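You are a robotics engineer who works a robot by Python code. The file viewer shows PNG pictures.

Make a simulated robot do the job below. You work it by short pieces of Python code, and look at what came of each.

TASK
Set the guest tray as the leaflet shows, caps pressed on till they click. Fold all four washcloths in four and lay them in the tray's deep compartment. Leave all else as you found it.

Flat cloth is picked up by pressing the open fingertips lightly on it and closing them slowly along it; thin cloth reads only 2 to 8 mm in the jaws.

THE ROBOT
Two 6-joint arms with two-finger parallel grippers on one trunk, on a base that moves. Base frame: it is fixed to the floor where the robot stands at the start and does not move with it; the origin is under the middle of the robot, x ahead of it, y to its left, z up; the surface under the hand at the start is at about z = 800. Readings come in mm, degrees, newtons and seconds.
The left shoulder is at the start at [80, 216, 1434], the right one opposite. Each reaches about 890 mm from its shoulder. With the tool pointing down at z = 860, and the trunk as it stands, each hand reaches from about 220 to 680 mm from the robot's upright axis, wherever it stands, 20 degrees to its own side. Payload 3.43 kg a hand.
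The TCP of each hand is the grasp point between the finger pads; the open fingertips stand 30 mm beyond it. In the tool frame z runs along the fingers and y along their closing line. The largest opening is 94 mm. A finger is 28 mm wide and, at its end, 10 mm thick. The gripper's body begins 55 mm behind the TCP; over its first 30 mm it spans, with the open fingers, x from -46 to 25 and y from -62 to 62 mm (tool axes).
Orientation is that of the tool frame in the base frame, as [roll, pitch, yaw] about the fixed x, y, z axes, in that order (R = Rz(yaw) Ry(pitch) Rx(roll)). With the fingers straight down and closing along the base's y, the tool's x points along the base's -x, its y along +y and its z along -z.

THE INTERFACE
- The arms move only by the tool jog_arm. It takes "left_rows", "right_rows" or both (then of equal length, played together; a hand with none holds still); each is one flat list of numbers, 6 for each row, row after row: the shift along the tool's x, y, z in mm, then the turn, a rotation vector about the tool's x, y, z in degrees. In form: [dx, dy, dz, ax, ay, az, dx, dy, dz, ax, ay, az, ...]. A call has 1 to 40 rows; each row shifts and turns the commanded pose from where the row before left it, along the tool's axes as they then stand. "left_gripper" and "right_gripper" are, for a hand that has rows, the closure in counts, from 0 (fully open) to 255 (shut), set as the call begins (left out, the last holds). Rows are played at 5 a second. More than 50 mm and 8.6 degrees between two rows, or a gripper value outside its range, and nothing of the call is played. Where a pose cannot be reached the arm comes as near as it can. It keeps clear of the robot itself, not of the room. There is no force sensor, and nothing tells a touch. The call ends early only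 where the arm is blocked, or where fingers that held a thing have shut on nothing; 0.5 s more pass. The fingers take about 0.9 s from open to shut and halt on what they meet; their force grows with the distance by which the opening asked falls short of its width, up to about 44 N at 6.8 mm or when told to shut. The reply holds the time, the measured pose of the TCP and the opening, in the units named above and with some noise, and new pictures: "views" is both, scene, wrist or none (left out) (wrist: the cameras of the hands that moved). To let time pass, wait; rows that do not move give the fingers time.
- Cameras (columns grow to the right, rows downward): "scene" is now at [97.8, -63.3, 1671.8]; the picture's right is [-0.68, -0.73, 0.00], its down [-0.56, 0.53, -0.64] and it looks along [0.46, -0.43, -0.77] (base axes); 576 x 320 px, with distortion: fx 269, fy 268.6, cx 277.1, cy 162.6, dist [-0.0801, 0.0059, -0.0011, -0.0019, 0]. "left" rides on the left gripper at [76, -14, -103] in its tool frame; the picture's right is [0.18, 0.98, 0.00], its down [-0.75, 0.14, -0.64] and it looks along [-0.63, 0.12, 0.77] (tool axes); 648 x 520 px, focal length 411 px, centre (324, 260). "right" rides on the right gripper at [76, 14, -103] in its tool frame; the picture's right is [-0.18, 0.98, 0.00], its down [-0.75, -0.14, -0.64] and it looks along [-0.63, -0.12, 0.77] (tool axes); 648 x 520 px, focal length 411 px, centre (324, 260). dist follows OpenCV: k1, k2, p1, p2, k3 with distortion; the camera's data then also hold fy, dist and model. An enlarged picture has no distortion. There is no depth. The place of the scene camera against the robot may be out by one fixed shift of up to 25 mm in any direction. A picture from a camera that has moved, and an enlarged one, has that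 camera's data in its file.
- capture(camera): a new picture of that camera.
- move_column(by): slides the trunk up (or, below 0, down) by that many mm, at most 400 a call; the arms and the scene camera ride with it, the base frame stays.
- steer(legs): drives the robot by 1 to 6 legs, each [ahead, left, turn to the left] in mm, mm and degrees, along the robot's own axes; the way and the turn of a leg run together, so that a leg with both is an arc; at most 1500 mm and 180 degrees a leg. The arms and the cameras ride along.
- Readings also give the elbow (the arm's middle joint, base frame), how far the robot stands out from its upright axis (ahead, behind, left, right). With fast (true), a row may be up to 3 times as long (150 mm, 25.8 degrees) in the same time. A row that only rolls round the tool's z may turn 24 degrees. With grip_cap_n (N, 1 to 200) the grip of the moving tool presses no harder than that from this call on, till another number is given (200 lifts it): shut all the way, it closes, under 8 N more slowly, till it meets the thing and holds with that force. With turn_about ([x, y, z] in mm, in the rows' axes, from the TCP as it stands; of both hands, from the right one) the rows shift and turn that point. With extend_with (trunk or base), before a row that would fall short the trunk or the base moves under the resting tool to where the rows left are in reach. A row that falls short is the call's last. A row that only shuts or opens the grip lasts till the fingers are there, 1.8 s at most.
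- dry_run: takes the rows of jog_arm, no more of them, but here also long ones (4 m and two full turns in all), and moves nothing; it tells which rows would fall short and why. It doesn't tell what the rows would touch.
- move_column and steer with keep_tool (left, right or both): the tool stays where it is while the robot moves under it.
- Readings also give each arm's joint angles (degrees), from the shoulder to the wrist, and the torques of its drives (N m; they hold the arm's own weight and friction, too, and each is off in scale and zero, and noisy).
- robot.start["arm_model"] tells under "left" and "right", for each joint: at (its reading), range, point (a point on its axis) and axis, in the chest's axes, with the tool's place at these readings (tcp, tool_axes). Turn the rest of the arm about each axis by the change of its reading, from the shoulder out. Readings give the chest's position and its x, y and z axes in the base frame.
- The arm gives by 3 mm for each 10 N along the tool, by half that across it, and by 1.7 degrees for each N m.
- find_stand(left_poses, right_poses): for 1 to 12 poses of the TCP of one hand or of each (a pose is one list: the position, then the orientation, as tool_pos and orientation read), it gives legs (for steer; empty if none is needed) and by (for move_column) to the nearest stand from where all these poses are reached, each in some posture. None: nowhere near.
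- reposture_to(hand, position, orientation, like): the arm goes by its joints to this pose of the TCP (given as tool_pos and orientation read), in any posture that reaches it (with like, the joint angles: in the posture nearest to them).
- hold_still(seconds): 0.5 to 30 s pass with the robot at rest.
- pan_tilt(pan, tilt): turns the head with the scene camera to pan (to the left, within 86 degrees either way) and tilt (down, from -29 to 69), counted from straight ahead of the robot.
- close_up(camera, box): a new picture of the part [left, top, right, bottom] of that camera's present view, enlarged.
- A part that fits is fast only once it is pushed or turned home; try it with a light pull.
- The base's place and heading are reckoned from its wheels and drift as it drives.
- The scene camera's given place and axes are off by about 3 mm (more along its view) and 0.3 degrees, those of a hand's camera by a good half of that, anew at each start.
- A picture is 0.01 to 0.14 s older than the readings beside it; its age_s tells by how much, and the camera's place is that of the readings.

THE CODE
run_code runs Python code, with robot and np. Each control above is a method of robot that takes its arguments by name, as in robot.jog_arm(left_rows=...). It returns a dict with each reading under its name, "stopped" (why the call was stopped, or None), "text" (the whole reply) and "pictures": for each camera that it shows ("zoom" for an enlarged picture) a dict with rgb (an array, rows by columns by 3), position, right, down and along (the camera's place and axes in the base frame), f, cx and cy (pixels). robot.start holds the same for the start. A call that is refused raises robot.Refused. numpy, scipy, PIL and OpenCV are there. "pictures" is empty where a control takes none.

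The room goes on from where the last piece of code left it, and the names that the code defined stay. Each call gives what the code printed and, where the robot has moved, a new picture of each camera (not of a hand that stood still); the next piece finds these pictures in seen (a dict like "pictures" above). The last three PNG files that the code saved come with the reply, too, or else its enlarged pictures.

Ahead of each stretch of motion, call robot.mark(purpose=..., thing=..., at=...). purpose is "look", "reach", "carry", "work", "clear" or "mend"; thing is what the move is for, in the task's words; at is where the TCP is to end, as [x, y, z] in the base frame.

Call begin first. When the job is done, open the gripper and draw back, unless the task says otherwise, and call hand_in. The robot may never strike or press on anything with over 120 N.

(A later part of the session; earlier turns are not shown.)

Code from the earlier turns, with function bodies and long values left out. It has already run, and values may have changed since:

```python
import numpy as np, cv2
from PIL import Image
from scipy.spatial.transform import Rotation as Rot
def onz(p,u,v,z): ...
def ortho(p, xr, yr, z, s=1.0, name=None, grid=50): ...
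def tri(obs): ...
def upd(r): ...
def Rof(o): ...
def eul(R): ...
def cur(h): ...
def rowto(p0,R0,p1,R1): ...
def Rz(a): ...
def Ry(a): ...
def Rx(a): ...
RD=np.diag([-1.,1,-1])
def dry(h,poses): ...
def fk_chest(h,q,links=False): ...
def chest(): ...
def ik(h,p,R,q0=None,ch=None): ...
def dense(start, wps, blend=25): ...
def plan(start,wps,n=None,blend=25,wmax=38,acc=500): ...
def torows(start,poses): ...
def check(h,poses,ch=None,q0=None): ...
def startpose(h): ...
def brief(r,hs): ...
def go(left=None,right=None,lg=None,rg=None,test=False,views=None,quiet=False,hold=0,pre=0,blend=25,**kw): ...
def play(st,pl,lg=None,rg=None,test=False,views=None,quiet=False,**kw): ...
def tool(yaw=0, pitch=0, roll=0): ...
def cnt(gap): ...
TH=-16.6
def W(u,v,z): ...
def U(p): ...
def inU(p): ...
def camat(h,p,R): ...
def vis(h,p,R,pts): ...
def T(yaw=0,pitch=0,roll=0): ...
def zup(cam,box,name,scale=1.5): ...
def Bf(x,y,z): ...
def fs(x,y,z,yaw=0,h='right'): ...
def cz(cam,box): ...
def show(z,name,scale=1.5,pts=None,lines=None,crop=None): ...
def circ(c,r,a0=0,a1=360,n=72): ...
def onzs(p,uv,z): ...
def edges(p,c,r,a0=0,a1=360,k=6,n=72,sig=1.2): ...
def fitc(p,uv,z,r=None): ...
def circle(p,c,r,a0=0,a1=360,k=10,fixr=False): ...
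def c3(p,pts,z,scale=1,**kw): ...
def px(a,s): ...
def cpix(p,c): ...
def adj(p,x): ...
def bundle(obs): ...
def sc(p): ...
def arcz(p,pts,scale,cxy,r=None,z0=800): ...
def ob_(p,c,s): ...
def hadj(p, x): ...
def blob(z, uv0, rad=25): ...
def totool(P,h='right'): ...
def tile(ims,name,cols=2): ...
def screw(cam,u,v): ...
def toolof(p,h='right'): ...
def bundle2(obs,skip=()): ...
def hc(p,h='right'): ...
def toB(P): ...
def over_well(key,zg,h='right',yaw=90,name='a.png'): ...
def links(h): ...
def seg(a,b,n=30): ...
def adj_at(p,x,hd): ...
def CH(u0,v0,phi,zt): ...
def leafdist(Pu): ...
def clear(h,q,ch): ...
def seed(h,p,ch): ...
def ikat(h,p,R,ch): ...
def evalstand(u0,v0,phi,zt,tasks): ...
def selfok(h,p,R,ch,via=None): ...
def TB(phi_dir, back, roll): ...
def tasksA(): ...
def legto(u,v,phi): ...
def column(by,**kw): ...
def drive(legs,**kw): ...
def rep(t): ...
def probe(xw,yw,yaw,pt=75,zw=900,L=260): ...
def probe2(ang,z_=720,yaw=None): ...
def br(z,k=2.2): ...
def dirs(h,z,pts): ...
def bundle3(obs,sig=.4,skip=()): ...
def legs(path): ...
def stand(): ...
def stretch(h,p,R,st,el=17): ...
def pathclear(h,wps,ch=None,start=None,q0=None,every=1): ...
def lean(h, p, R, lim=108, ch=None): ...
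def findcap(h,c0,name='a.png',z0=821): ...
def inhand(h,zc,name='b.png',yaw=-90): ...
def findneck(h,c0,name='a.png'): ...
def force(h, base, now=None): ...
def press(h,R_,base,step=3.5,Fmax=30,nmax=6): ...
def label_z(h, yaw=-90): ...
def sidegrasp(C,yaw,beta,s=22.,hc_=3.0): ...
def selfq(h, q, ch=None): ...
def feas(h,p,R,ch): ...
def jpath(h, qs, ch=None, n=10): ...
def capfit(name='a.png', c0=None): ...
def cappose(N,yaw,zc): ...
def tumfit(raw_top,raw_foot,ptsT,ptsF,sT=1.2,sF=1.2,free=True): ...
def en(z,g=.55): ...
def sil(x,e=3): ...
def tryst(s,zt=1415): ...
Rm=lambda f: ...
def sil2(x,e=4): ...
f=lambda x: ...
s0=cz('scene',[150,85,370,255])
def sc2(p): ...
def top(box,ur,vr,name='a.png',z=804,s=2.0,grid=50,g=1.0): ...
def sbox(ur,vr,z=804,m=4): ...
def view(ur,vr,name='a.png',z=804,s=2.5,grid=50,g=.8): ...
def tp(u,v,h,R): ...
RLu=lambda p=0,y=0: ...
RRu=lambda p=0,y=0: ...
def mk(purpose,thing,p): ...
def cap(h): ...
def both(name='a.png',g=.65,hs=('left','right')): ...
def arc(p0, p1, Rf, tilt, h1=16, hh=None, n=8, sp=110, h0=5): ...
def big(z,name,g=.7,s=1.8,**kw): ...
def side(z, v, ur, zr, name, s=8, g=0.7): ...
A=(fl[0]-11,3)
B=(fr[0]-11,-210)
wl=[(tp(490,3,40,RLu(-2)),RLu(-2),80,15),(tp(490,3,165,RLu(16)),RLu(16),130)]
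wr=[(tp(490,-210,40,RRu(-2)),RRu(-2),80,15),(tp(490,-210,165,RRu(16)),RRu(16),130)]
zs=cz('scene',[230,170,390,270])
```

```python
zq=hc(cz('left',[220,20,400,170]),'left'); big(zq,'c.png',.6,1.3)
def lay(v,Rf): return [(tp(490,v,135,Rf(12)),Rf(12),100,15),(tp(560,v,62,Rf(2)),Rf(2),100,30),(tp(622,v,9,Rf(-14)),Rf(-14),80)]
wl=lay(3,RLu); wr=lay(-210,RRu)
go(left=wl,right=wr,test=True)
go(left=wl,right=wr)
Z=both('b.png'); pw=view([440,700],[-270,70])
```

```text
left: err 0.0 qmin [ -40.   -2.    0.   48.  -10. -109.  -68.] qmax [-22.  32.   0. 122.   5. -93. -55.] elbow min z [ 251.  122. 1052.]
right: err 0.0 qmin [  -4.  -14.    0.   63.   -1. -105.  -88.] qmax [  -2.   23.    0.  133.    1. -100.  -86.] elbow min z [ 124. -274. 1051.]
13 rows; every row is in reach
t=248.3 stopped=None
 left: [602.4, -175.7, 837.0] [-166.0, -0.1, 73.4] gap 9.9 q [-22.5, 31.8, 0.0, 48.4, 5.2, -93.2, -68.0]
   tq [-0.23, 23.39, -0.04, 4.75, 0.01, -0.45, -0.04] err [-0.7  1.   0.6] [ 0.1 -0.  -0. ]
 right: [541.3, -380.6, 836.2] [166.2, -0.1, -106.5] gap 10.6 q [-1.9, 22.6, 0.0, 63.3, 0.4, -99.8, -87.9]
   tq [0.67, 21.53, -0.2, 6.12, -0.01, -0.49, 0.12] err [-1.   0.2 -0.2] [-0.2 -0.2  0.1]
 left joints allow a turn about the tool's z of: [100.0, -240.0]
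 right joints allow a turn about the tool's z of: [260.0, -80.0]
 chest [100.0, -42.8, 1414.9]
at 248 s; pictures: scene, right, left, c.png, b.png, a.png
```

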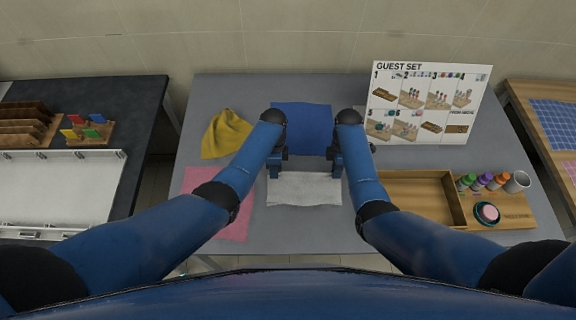

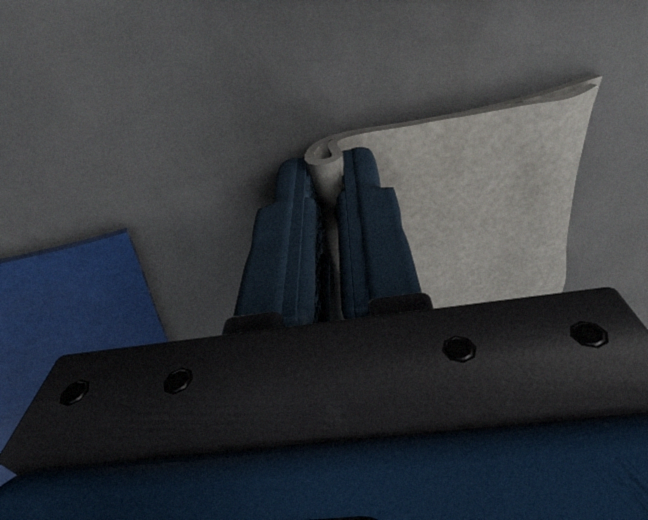

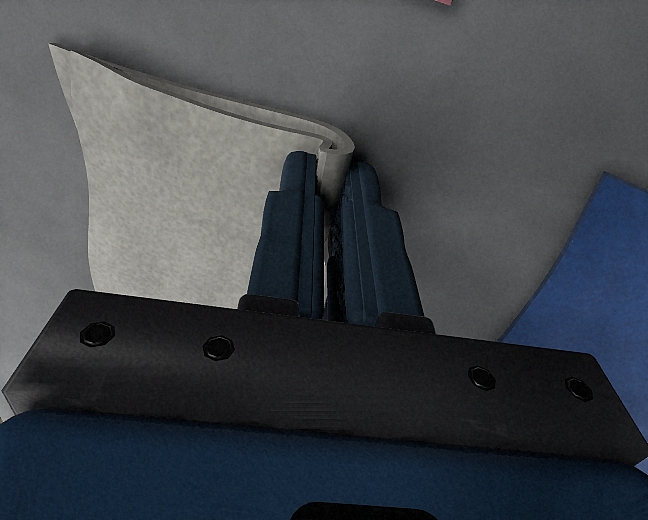

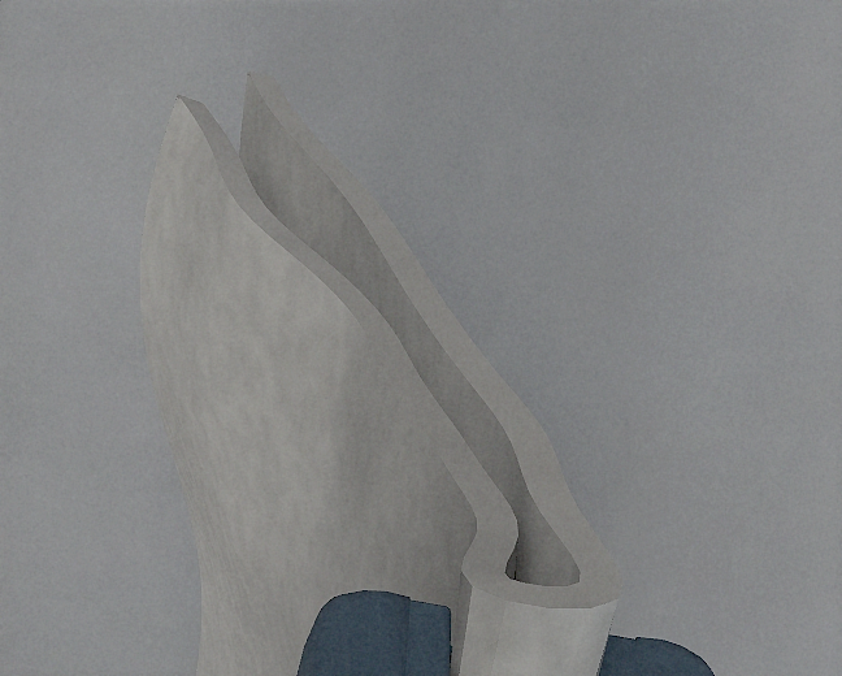

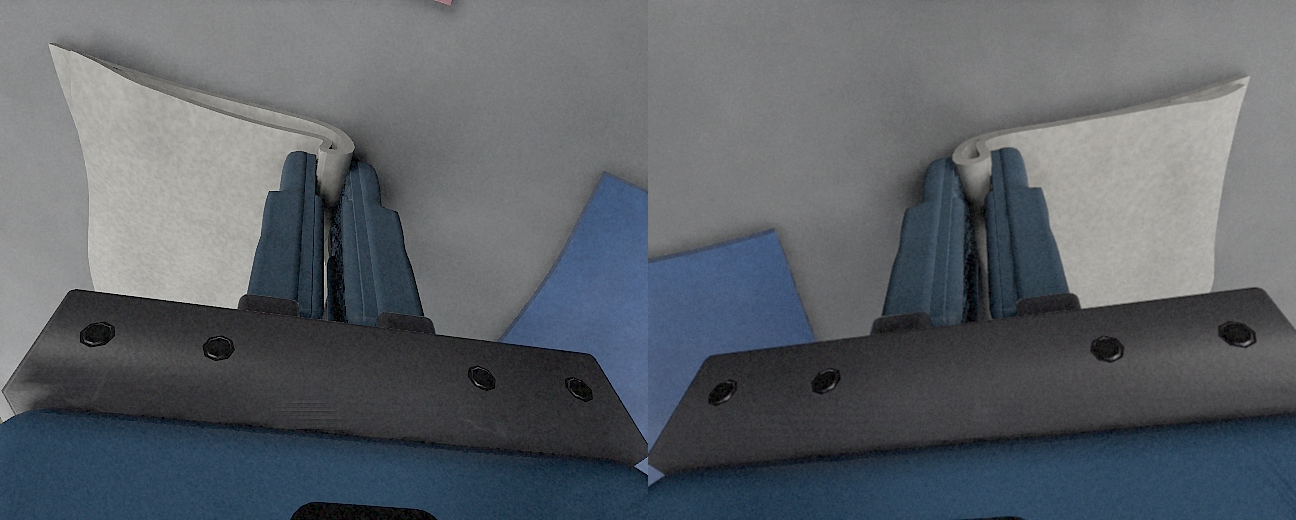

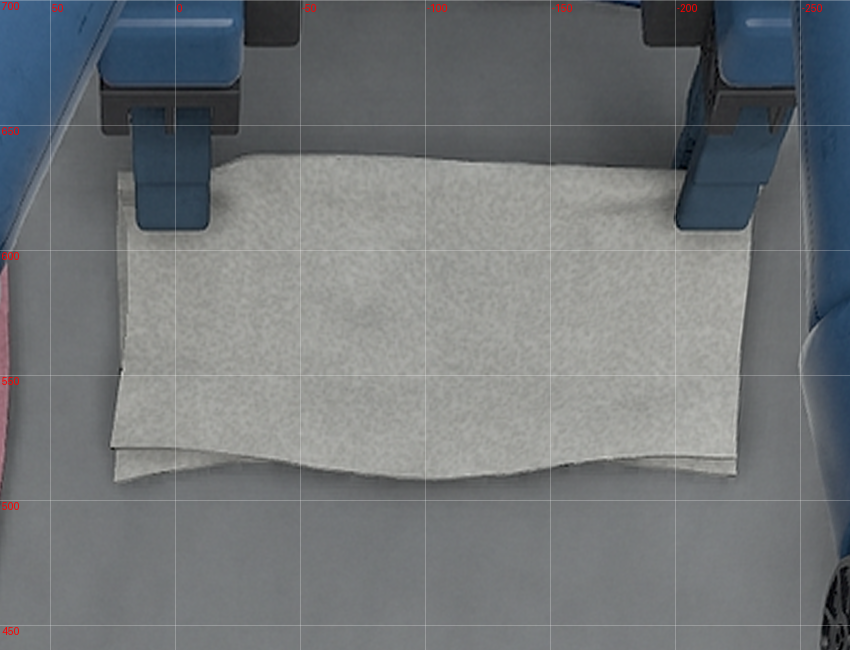

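```python
mk('clear','white washcloth',tp(600,-150,70,T(30)))
LP=(tp(560,190,120,RLu(8)),RLu(8))
wl=[(tp(626,3,14,RLu(-12)),RLu(-12),25,2),(tp(628,5,55,RLu(-4)),RLu(-4),120,20),(*LP,200)]
wr=[(tp(626,-210,14,RRu(-12)),RRu(-12),25,2),(tp(628,-208,55,RRu(-4)),RRu(-4),120,20),(tp(575,-150,75,T(20)),T(20),200)]
go(left=wl,right=wr,test=True)
go(left=wl,right=wr,lg=cnt(40),rg=cnt(40),pre=1)
Z=both('b.png'); pw=view([440,700],[-270,70])
```

```text
left: err 0.0 qmin [ -23.   -0.    0.   49.   -1. -107.  -88.] qmax [ -3.  32.   0. 115.   5. -93. -67.] elbow min z [ 272.  130. 1053.]
right: err 0.0 qmin [ -11.    7.    0.   65.    0. -105.  -88.] qmax [  -2.   22.    0.   99.    1. -100.   -9.] elbow min z [ 194. -279. 1059.]
14 rows; every row is in reach
t=252.2 stopped=None
 left: [585.9, 23.3, 947.7] [172.1, 0.0, 73.3] gap 39.7 q [-2.6, -0.3, 0.0, 114.9, -0.3, -106.7, -87.9]
   tq [-0.21, 12.43, 0.28, 5.11, -0.05, -0.01, 0.0] err [-1.5  0.1 -0.2] [ 0.   0.1 -0.1]
 right: [507.9, -307.3, 903.0] [-179.8, -0.2, -176.8] gap 40.6 q [-11.4, 6.5, 0.0, 99.0, -0.3, -105.6, -8.2]
   tq [0.57, 14.75, -0.39, 6.17, 0.07, 0.07, 0.09] err [-0.3  0.7 -0.2] [-0.2  0.2 -0.2]
 left joints allow a turn about the tool's z of: [80.0, -260.0]
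 right joints allow a turn about the tool's z of: [180.0, -160.0]
 chest [100.6, -43.1, 1414.9]
at 252 s; pictures: scene, right, left, b.png, a.png
```

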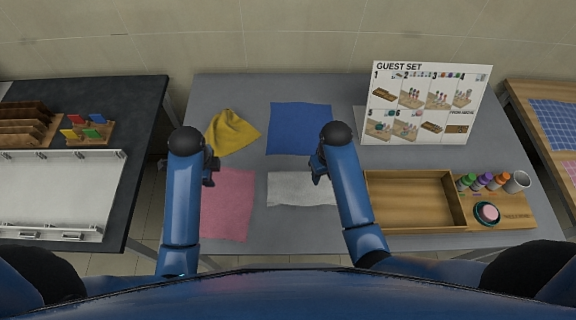

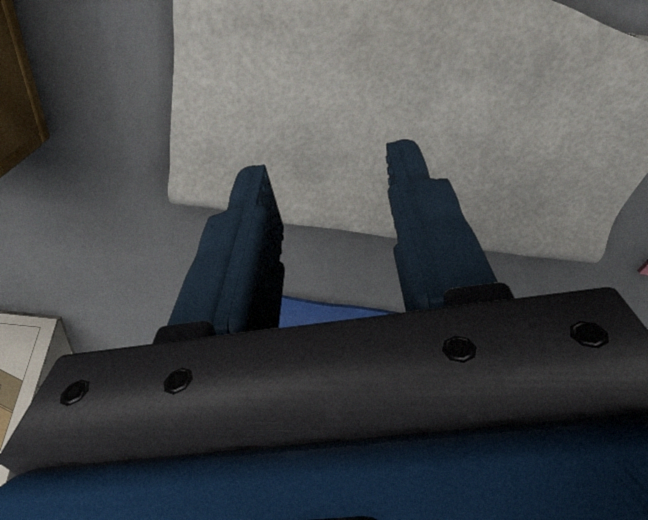

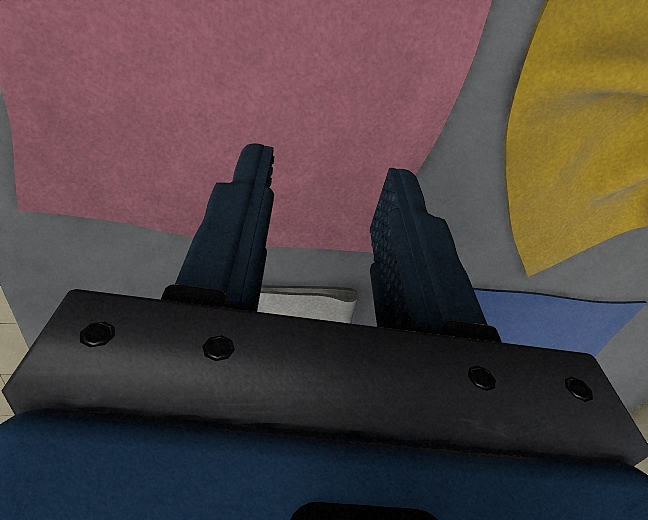

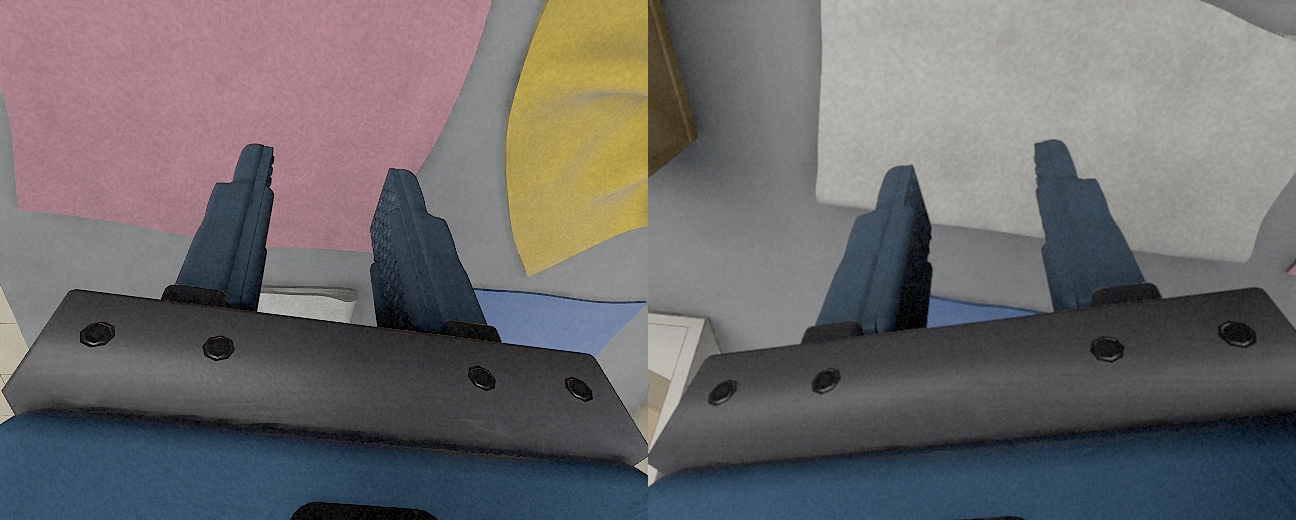

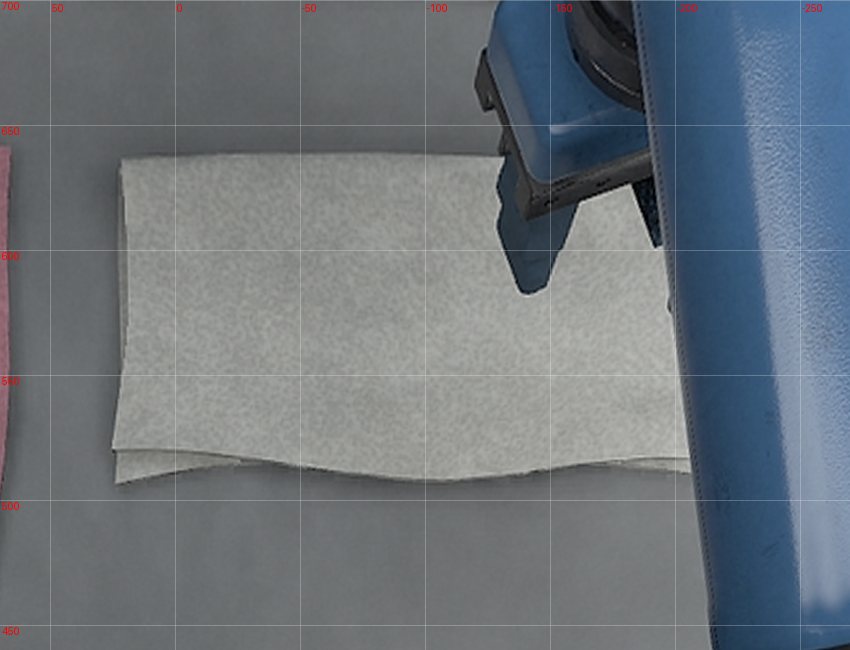

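```python
q=dict(Z[1]); q['rgb']=en(Z[1],.7); ortho(inU(q),[480,680],[-300,60],808,2.5,'b.png')
pt=view([370,660],[-640,-250],'a.png',z=865,s=2.5,g=.7)
ortho(inU(pt),[370,660],[-640,-250],813,2.5,'c.png')
```

```text
at 252 s; pictures: b.png, a.png, c.png
```

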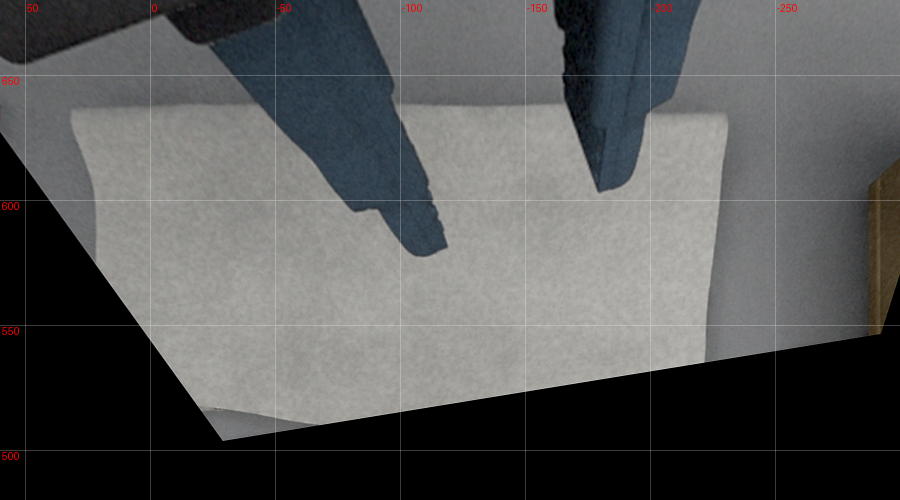

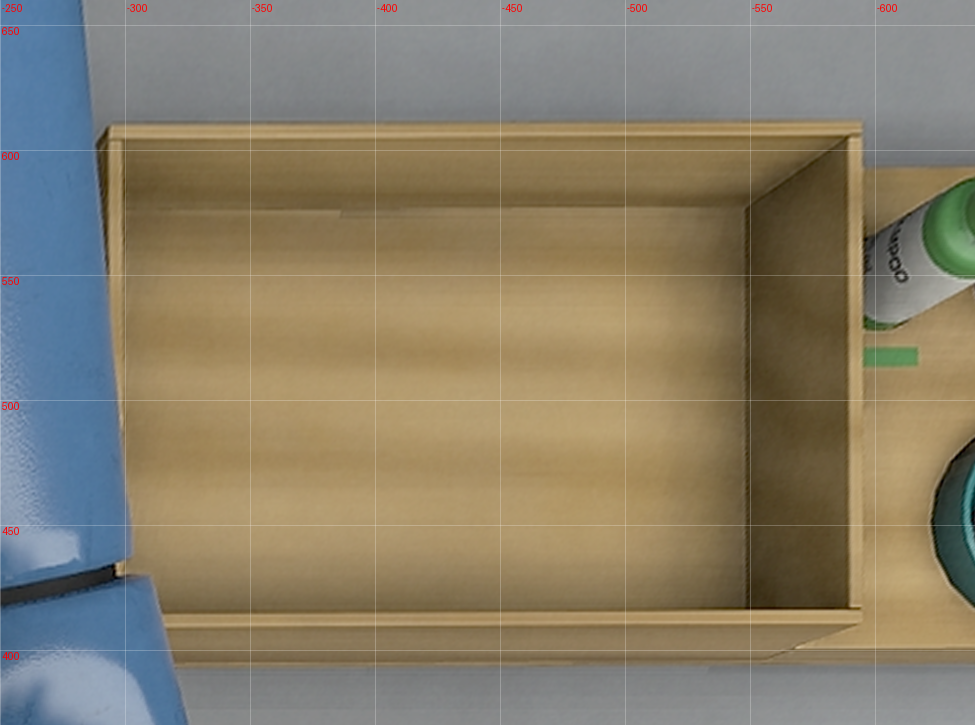

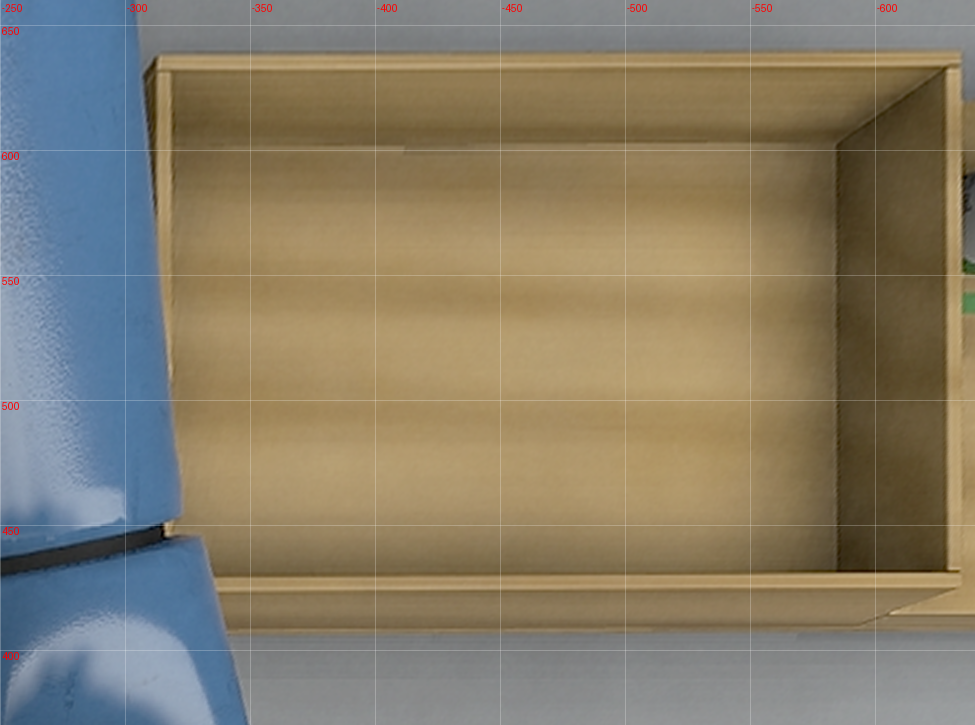

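```python
def TV(tilt=0,pitch=0,yaw=0): return Rz(TH+yaw)@Rot.from_euler('x',tilt,degrees=True).as_matrix()@Ry(-pitch)@RD
C=(574,-102); R0=TV(0,0,-1.5)
mk('reach','white washcloth',tp(*C,5,R0))
go(right=[(tp(*C,30,R0),R0,140,15),(tp(*C,5,R0),R0,50)],rg=cnt(42))
z1=cap('right')
mk('work','white washcloth',tp(*C,170,R0))
go(right=[],rg=255,grip_cap_n=7.5)
z2=cap('right'); Image.fromarray(np.hstack([en(z1,.65),en(z2,.65)])).save('b.png'); pw=view([440,700],[-270,70])
```

```text
t=254.1 stopped=None
 right: [520.2, -261.4, 835.4] [-179.8, 0.2, 162.0] gap 40.6 q [-18.0, 7.7, 0.0, 85.3, -0.2, -92.8, 19.6]
   tq [0.29, 12.74, -0.3, 4.87, 0.07, 0.15, 0.09] err [-0.7  0.3  2.2] [-0.3 -0.1  0.1]
 right joints allow a turn about the tool's z of: [150.0, -190.0]
 chest [99.4, -42.6, 1415.0]
t=256.9 stopped=None
 right: [520.9, -261.1, 835.3] [179.8, 0.1, 162.0] gap 8.3 q [-17.8, 7.7, 0.0, 85.2, 0.2, -92.8, 19.4]
   tq [0.1, 11.72, -0.26, 4.07, 0.07, -0.03, 0.13] err [-0.   0.6  2.1] [ 0.2 -0.2  0.1]
 right joints allow a turn about the tool's z of: [150.0, -190.0]
 chest [100.0, -42.7, 1414.9]
at 257 s; pictures: scene, right, b.png, a.png
```

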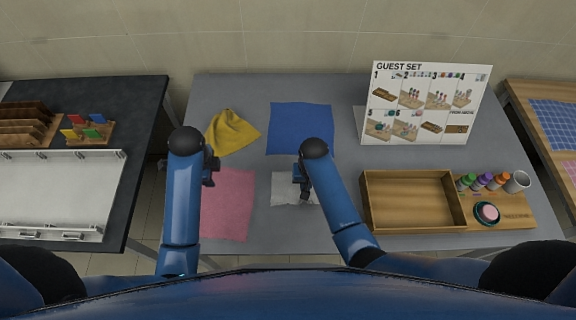

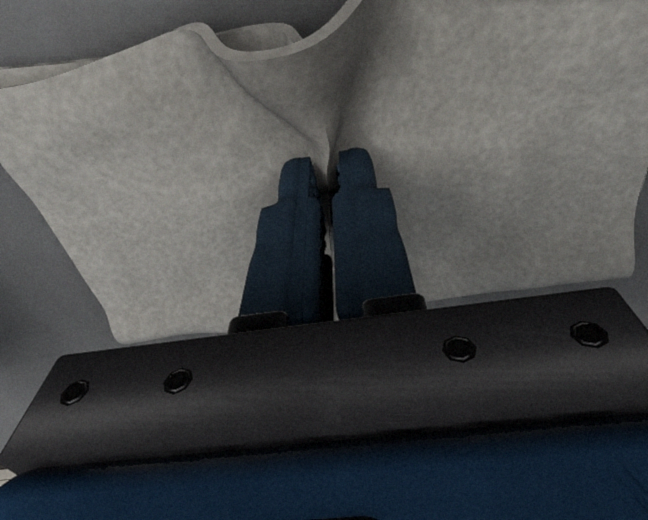

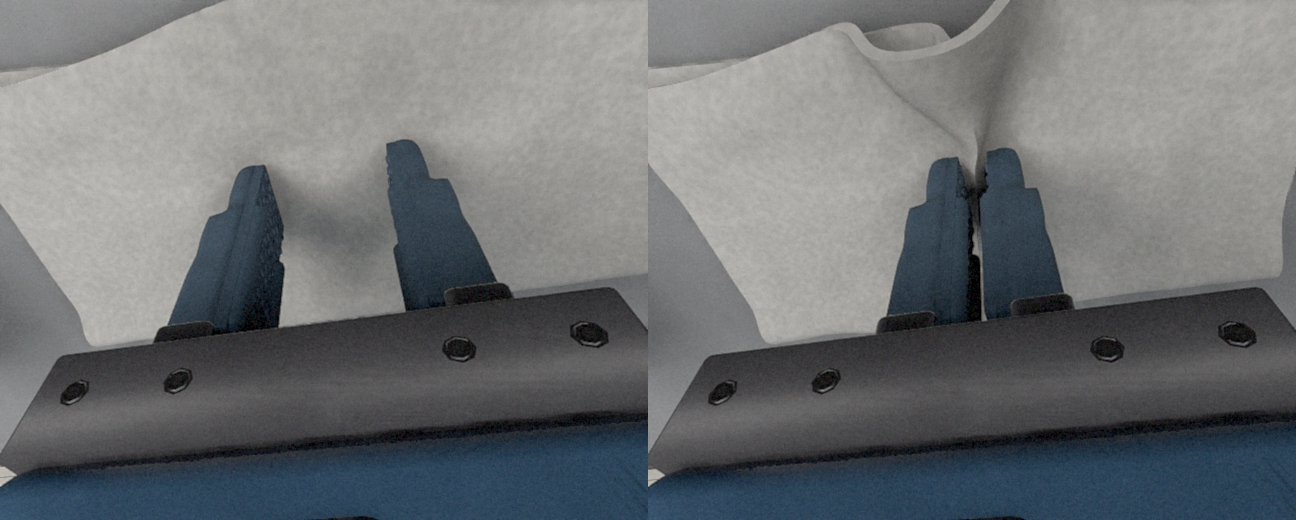

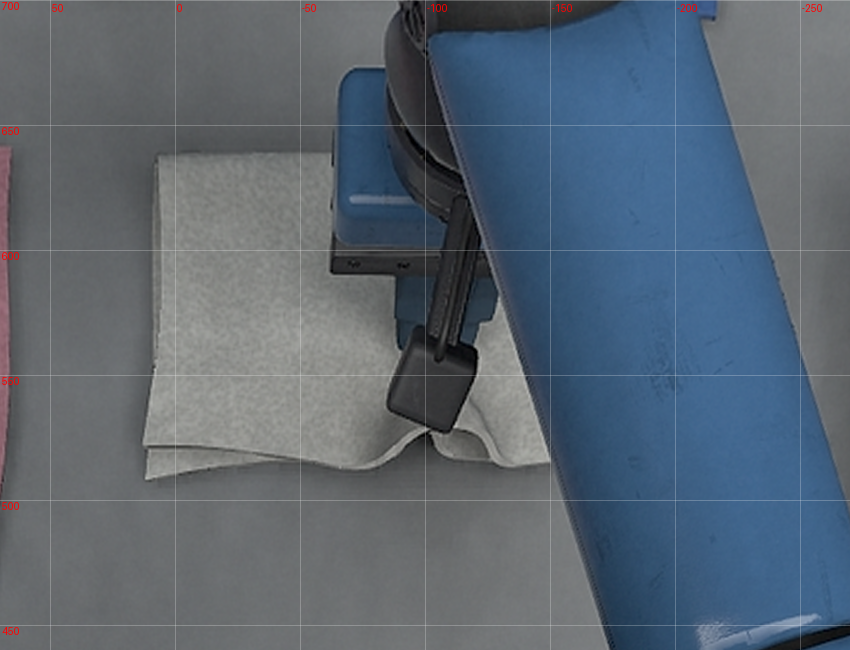

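```python
for pit in (0,6,10,14): print(pit,feas('right',tp(560,-110,185,TV(0,pit)),TV(0,pit),chest()),feas('right',tp(508,-330,200,TV(0,pit)),TV(0,pit),chest()))
go(right=[(tp(574,-102,40,R0),R0,90,15),(tp(570,-106,150,TV(0,5)),TV(0,5),130)],rg=255,grip_cap_n=20,pre=2)
Z=both('b.png'); zs=cz('scene',[240,130,380,240]); big(zs,'a.png',.8,2)
```

```text
0 None None
6 None None
10 None None
14 [-20, 3, 0, 123, -5, -113, 18] None
t=259.2 stopped=None
 right: [513.2, -262.8, 978.3] [-179.9, 4.9, 163.5] gap 5.1 q [-18.6, 7.6, 0.0, 111.5, -1.8, -114.4, 18.0]
   tq [0.57, 16.12, -0.34, 6.31, 0.0, 0.03, 0.11] err [-0.5  1.   0.2] [-0.1  0.1  0.1]
 right joints allow a turn about the tool's z of: [150.0, -190.0]
 chest [100.6, -42.9, 1414.9]
at 260 s; pictures: scene, right, b.png, a.png
```

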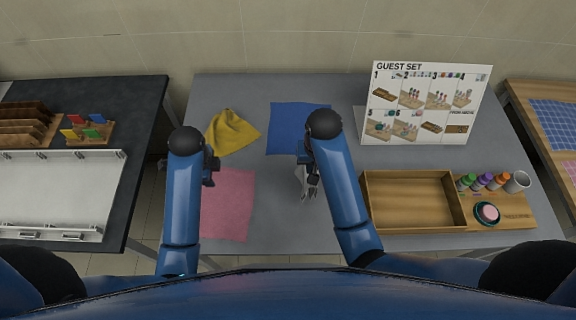

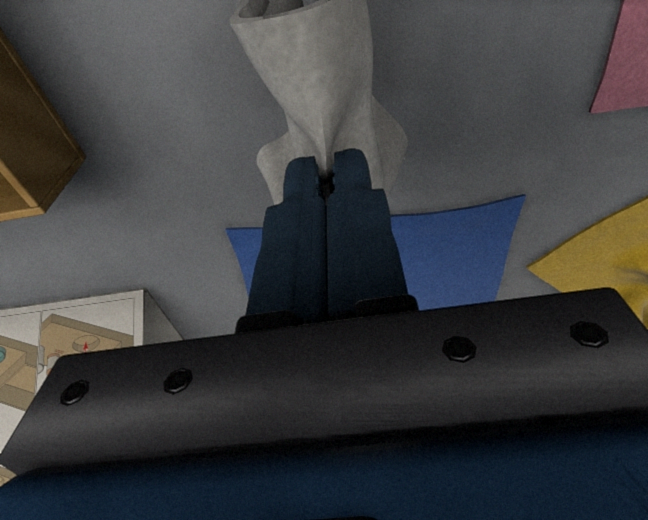

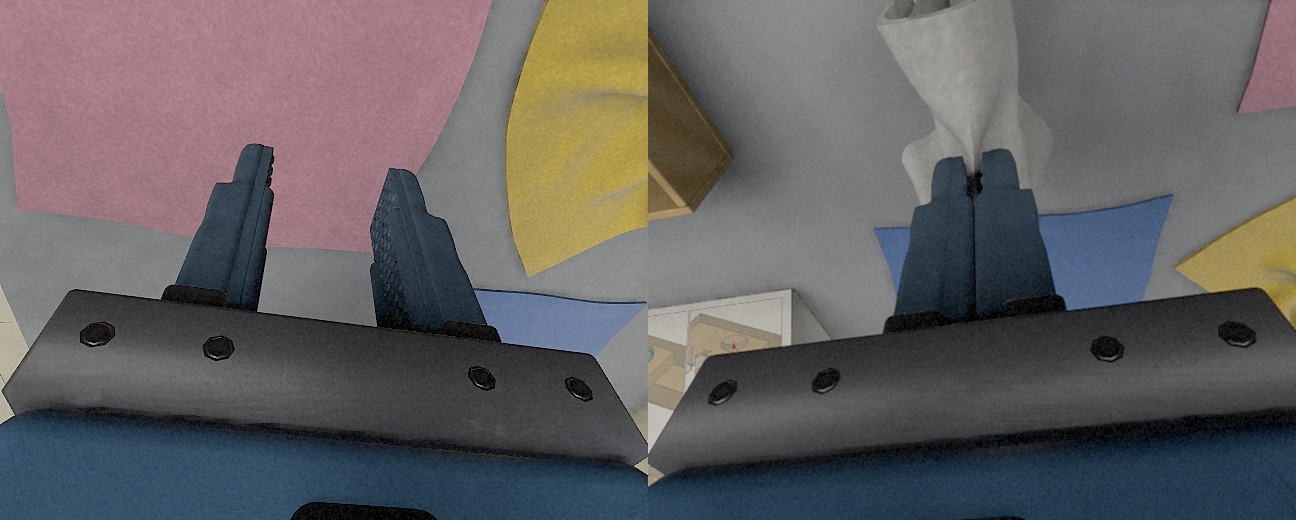

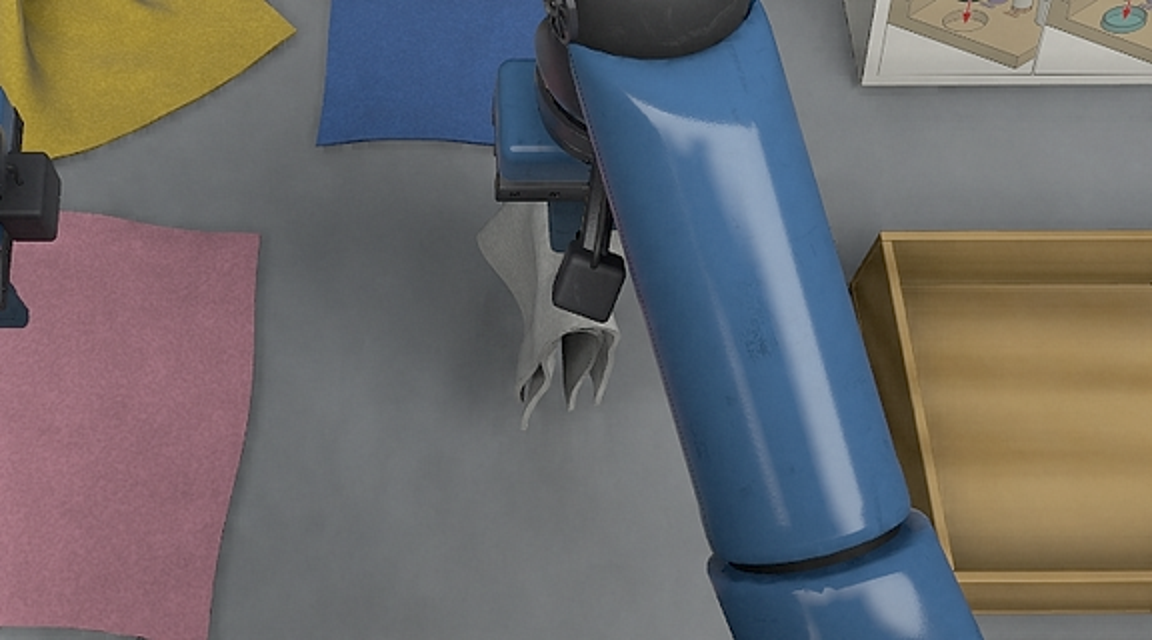

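```python
def P_(u,v,h,R,sp=130,b=25): return (tp(u,v,h,R),R,sp,b)
wr=[P_(510,-190,135,TV(4,8),140,40),P_(492,-296,105,TV(14,4),110),P_(490,-370,62,TV(20,0),110),P_(490,-440,38,TV(18,0),110),P_(490,-530,24,TV(6,0),80)]
go(right=wr,test=True)
mk('carry','white washcloth',wr[-1][0])
go(right=wr)
z1=cap('right'); big(z1,'b.png',.6,1.5); pt=view([370,660],[-640,-250],'a.png',z=815,s=2.5,g=.7)
```

```text
right: err 0.0 qmin [ -17.   -8.    0.   79.   -1. -114.  -47.] qmax [ 48.  14.   0. 124.  17. -98.  17.] elbow min z [ 119. -273. 1051.]
23 rows; every row is in reach
t=265.5 stopped=None
 right: [316.8, -649.6, 852.9] [173.8, 0.1, 163.5] gap 4.8 q [47.7, 14.0, 0.0, 79.8, 4.3, -98.4, -47.1]
   tq [0.13, 17.34, -0.26, 6.62, -0.08, 0.05, 0.12] err [-0.6  1.   0.8] [ 0.2 -0.2  0.1]
 right joints allow a turn about the tool's z of: [220.0, -120.0]
 chest [100.6, -42.8, 1414.9]
at 265 s; pictures: scene, right, b.png, a.png
```

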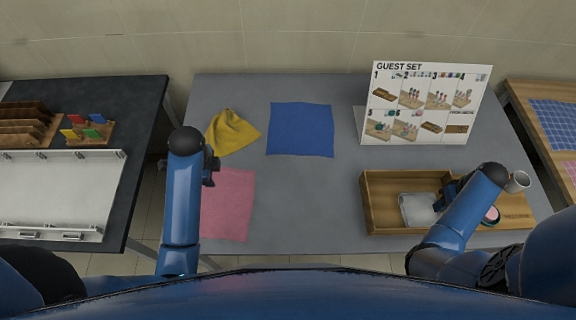

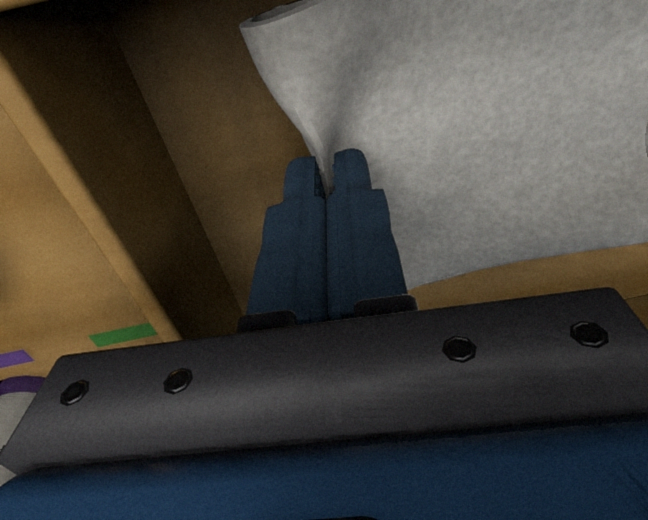

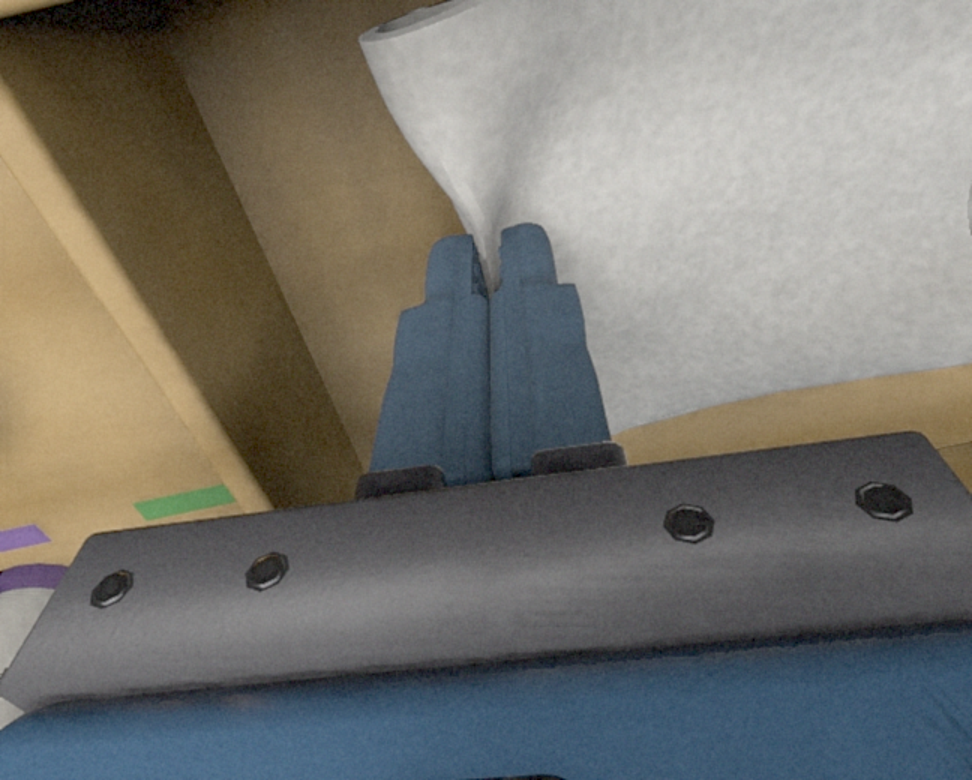

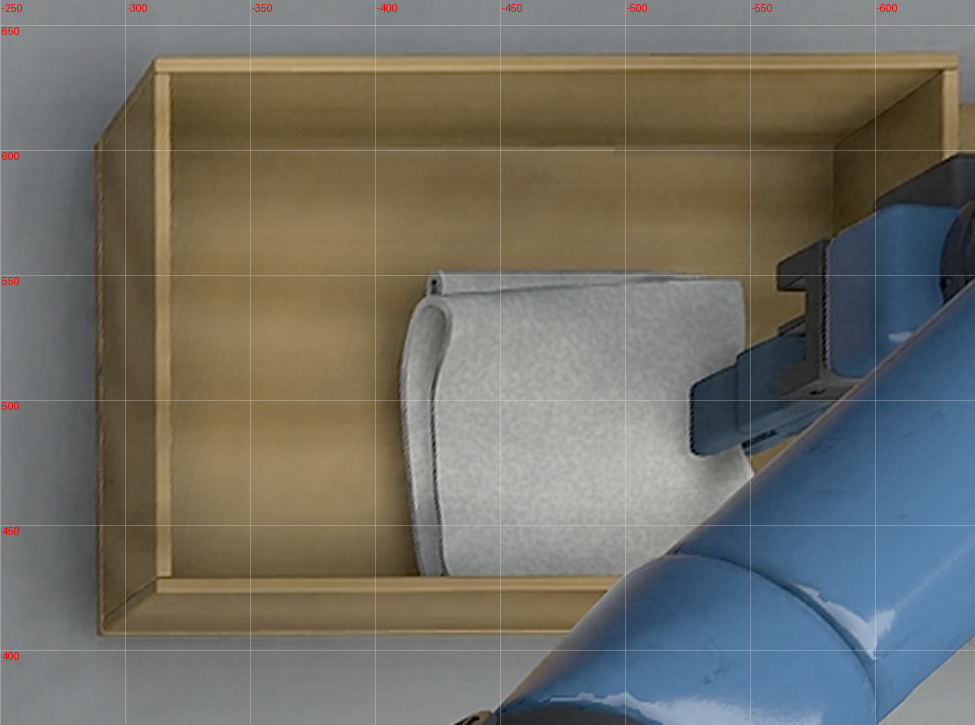

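```python
for zz_ in (805,807,810): print(zz_,U(onz(z1,120,42,zz_)).round(1),U(onz(z1,240,305,zz_)).round(1))
for zz_ in (858,862,865): print(zz_,U(onz(z1,2,57,zz_)).round(1),U(onz(z1,180,337,zz_)).round(1))
zq=cz('scene',[385,165,470,240]); big(zq,'a.png',.7,2)
```

```text
805 [ 432.2 -585.1  805. ] [ 554.6 -584.9  805. ]
807 [ 432.  -584.4  807. ] [ 552.8 -584.2  807. ]
810 [ 431.6 -583.3  810. ] [ 550.  -583.1  810. ]
858 [ 423.7 -590.7  858. ] [ 514.4 -590.5  858. ]
862 [ 423.3 -588.3  862. ] [ 510.4 -588.1  862. ]
865 [ 423.  -586.5  865. ] [ 507.3 -586.4  865. ]
at 265 s; pictures: a.png
```

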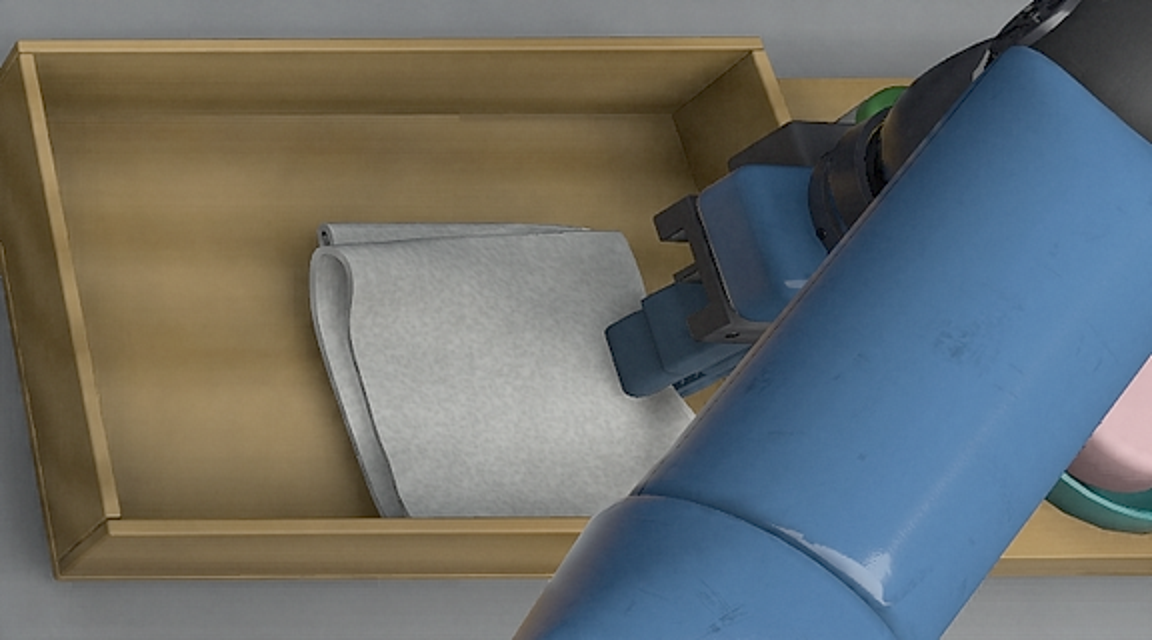

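```python
go(right=[P_(496,-556,23,TV(-3),50)],quiet=True)
z1=cap('right')
mk('clear','white washcloth',tp(500,-540,100,TV(0)))
go(right=[P_(496,-553,30,TV(-3),30,3),P_(496,-551,70,TV(-2),100,15),P_(497,-535,100,TV(0),120)],rg=cnt(18),pre=2)
z2=cap('right'); Image.fromarray(np.hstack([en(z1,.65),en(z2,.65)])).save('b.png')
zq=cz('scene',[385,165,470,240]); big(zq,'a.png',.7,2)
```

```text
t=269.1 stopped=None
 right: [321.7, -653.7, 928.4] [-179.8, 0.1, 163.5] gap 17.6 q [45.3, 13.1, 0.0, 94.9, -0.1, -107.8, -45.2]
   tq [0.44, 18.94, -0.03, 6.21, 0.06, 0.05, 0.06] err [-1.7  1.   0.2] [-0.2 -0.   0.1]
 right joints allow a turn about the tool's z of: [210.0, -120.0]
 chest [100.7, -43.1, 1414.9]
at 269 s; pictures: scene, right, b.png, a.png
```

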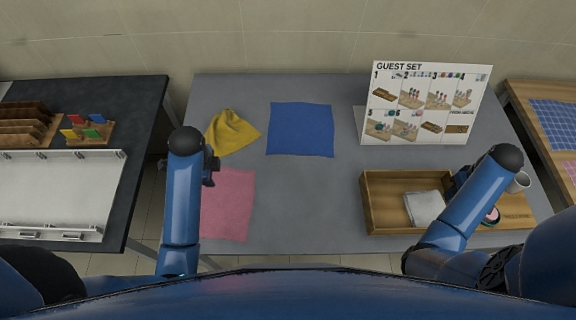

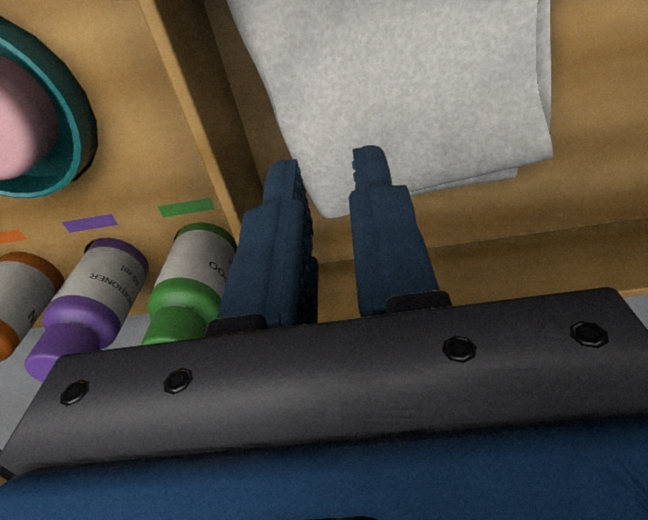

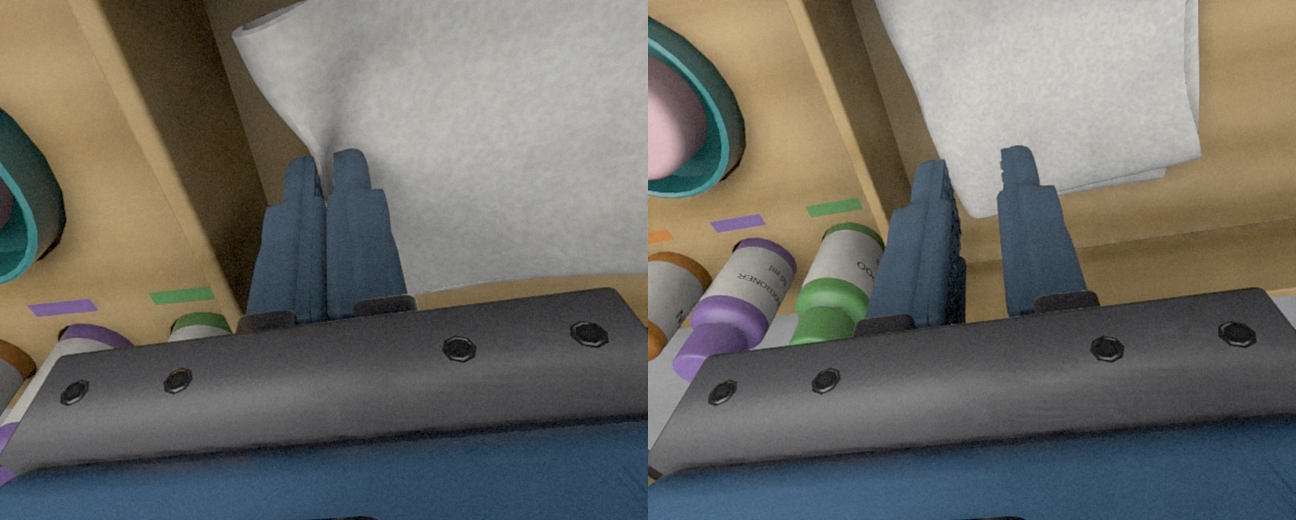

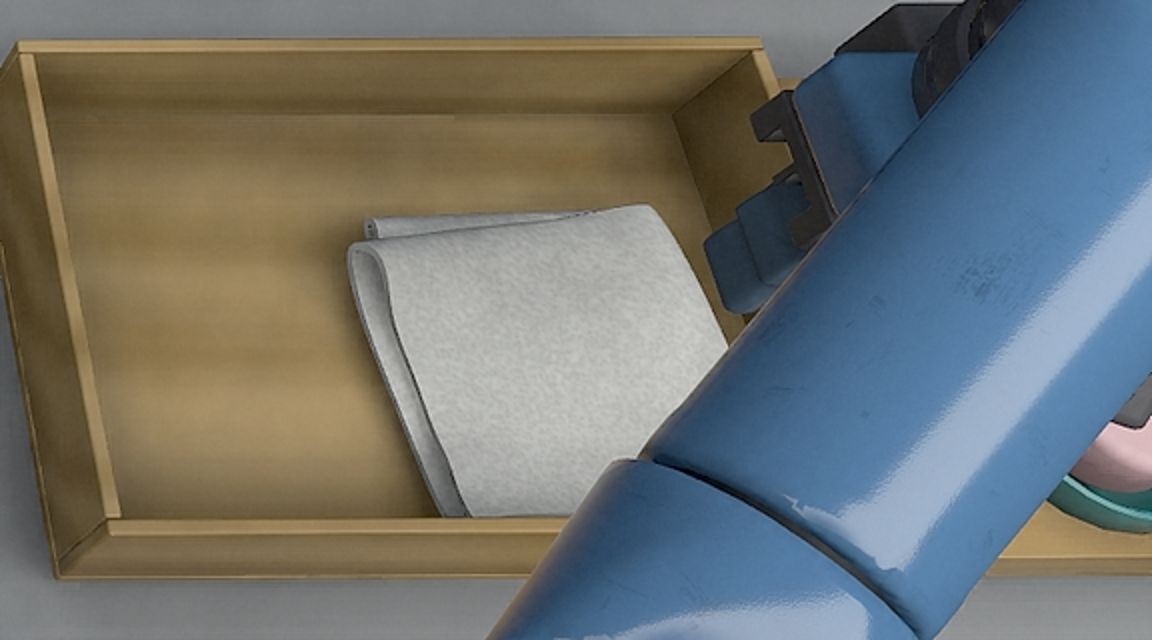

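```python
sp_=sc2(s0); ortho(inU(sp_),[360,700],[40,380],804,2.5,'a.png')
sn=sc2(robot.capture(camera='scene')['pictures']['scene'])
print(U(onz(sn,123,252,801)).round(),U(onz(sn,167,76,801)).round(),U(onz(sn,126,150,860)).round())
A=(533,304); B=(516,88); yw=-4
for h,p,R in [('left',tp(*A,2,RLu(0,yw)),RLu(0,yw)),('right',tp(*B,2,RRu(0,yw)),RRu(0,yw)),('left',tp(*A,135,RLu(14,yw)),RLu(14,yw)),('right',tp(*B,135,RRu(10,yw)),RRu(10,yw))]: print(feas(h,p,R,chest()))
```

```text
[355. 465. 801.] [1122.  483.  801.] [691. 517. 860.]
[16, 1, 0, 93, 0, -93, -110]
[-44, 16, 0, 73, 0, -89, -42]
[20, -5, 0, 121, 6, -104, -112]
[-48, 14, 0, 100, -8, -107, -41]
at 269 s; pictures: scene, a.png
```

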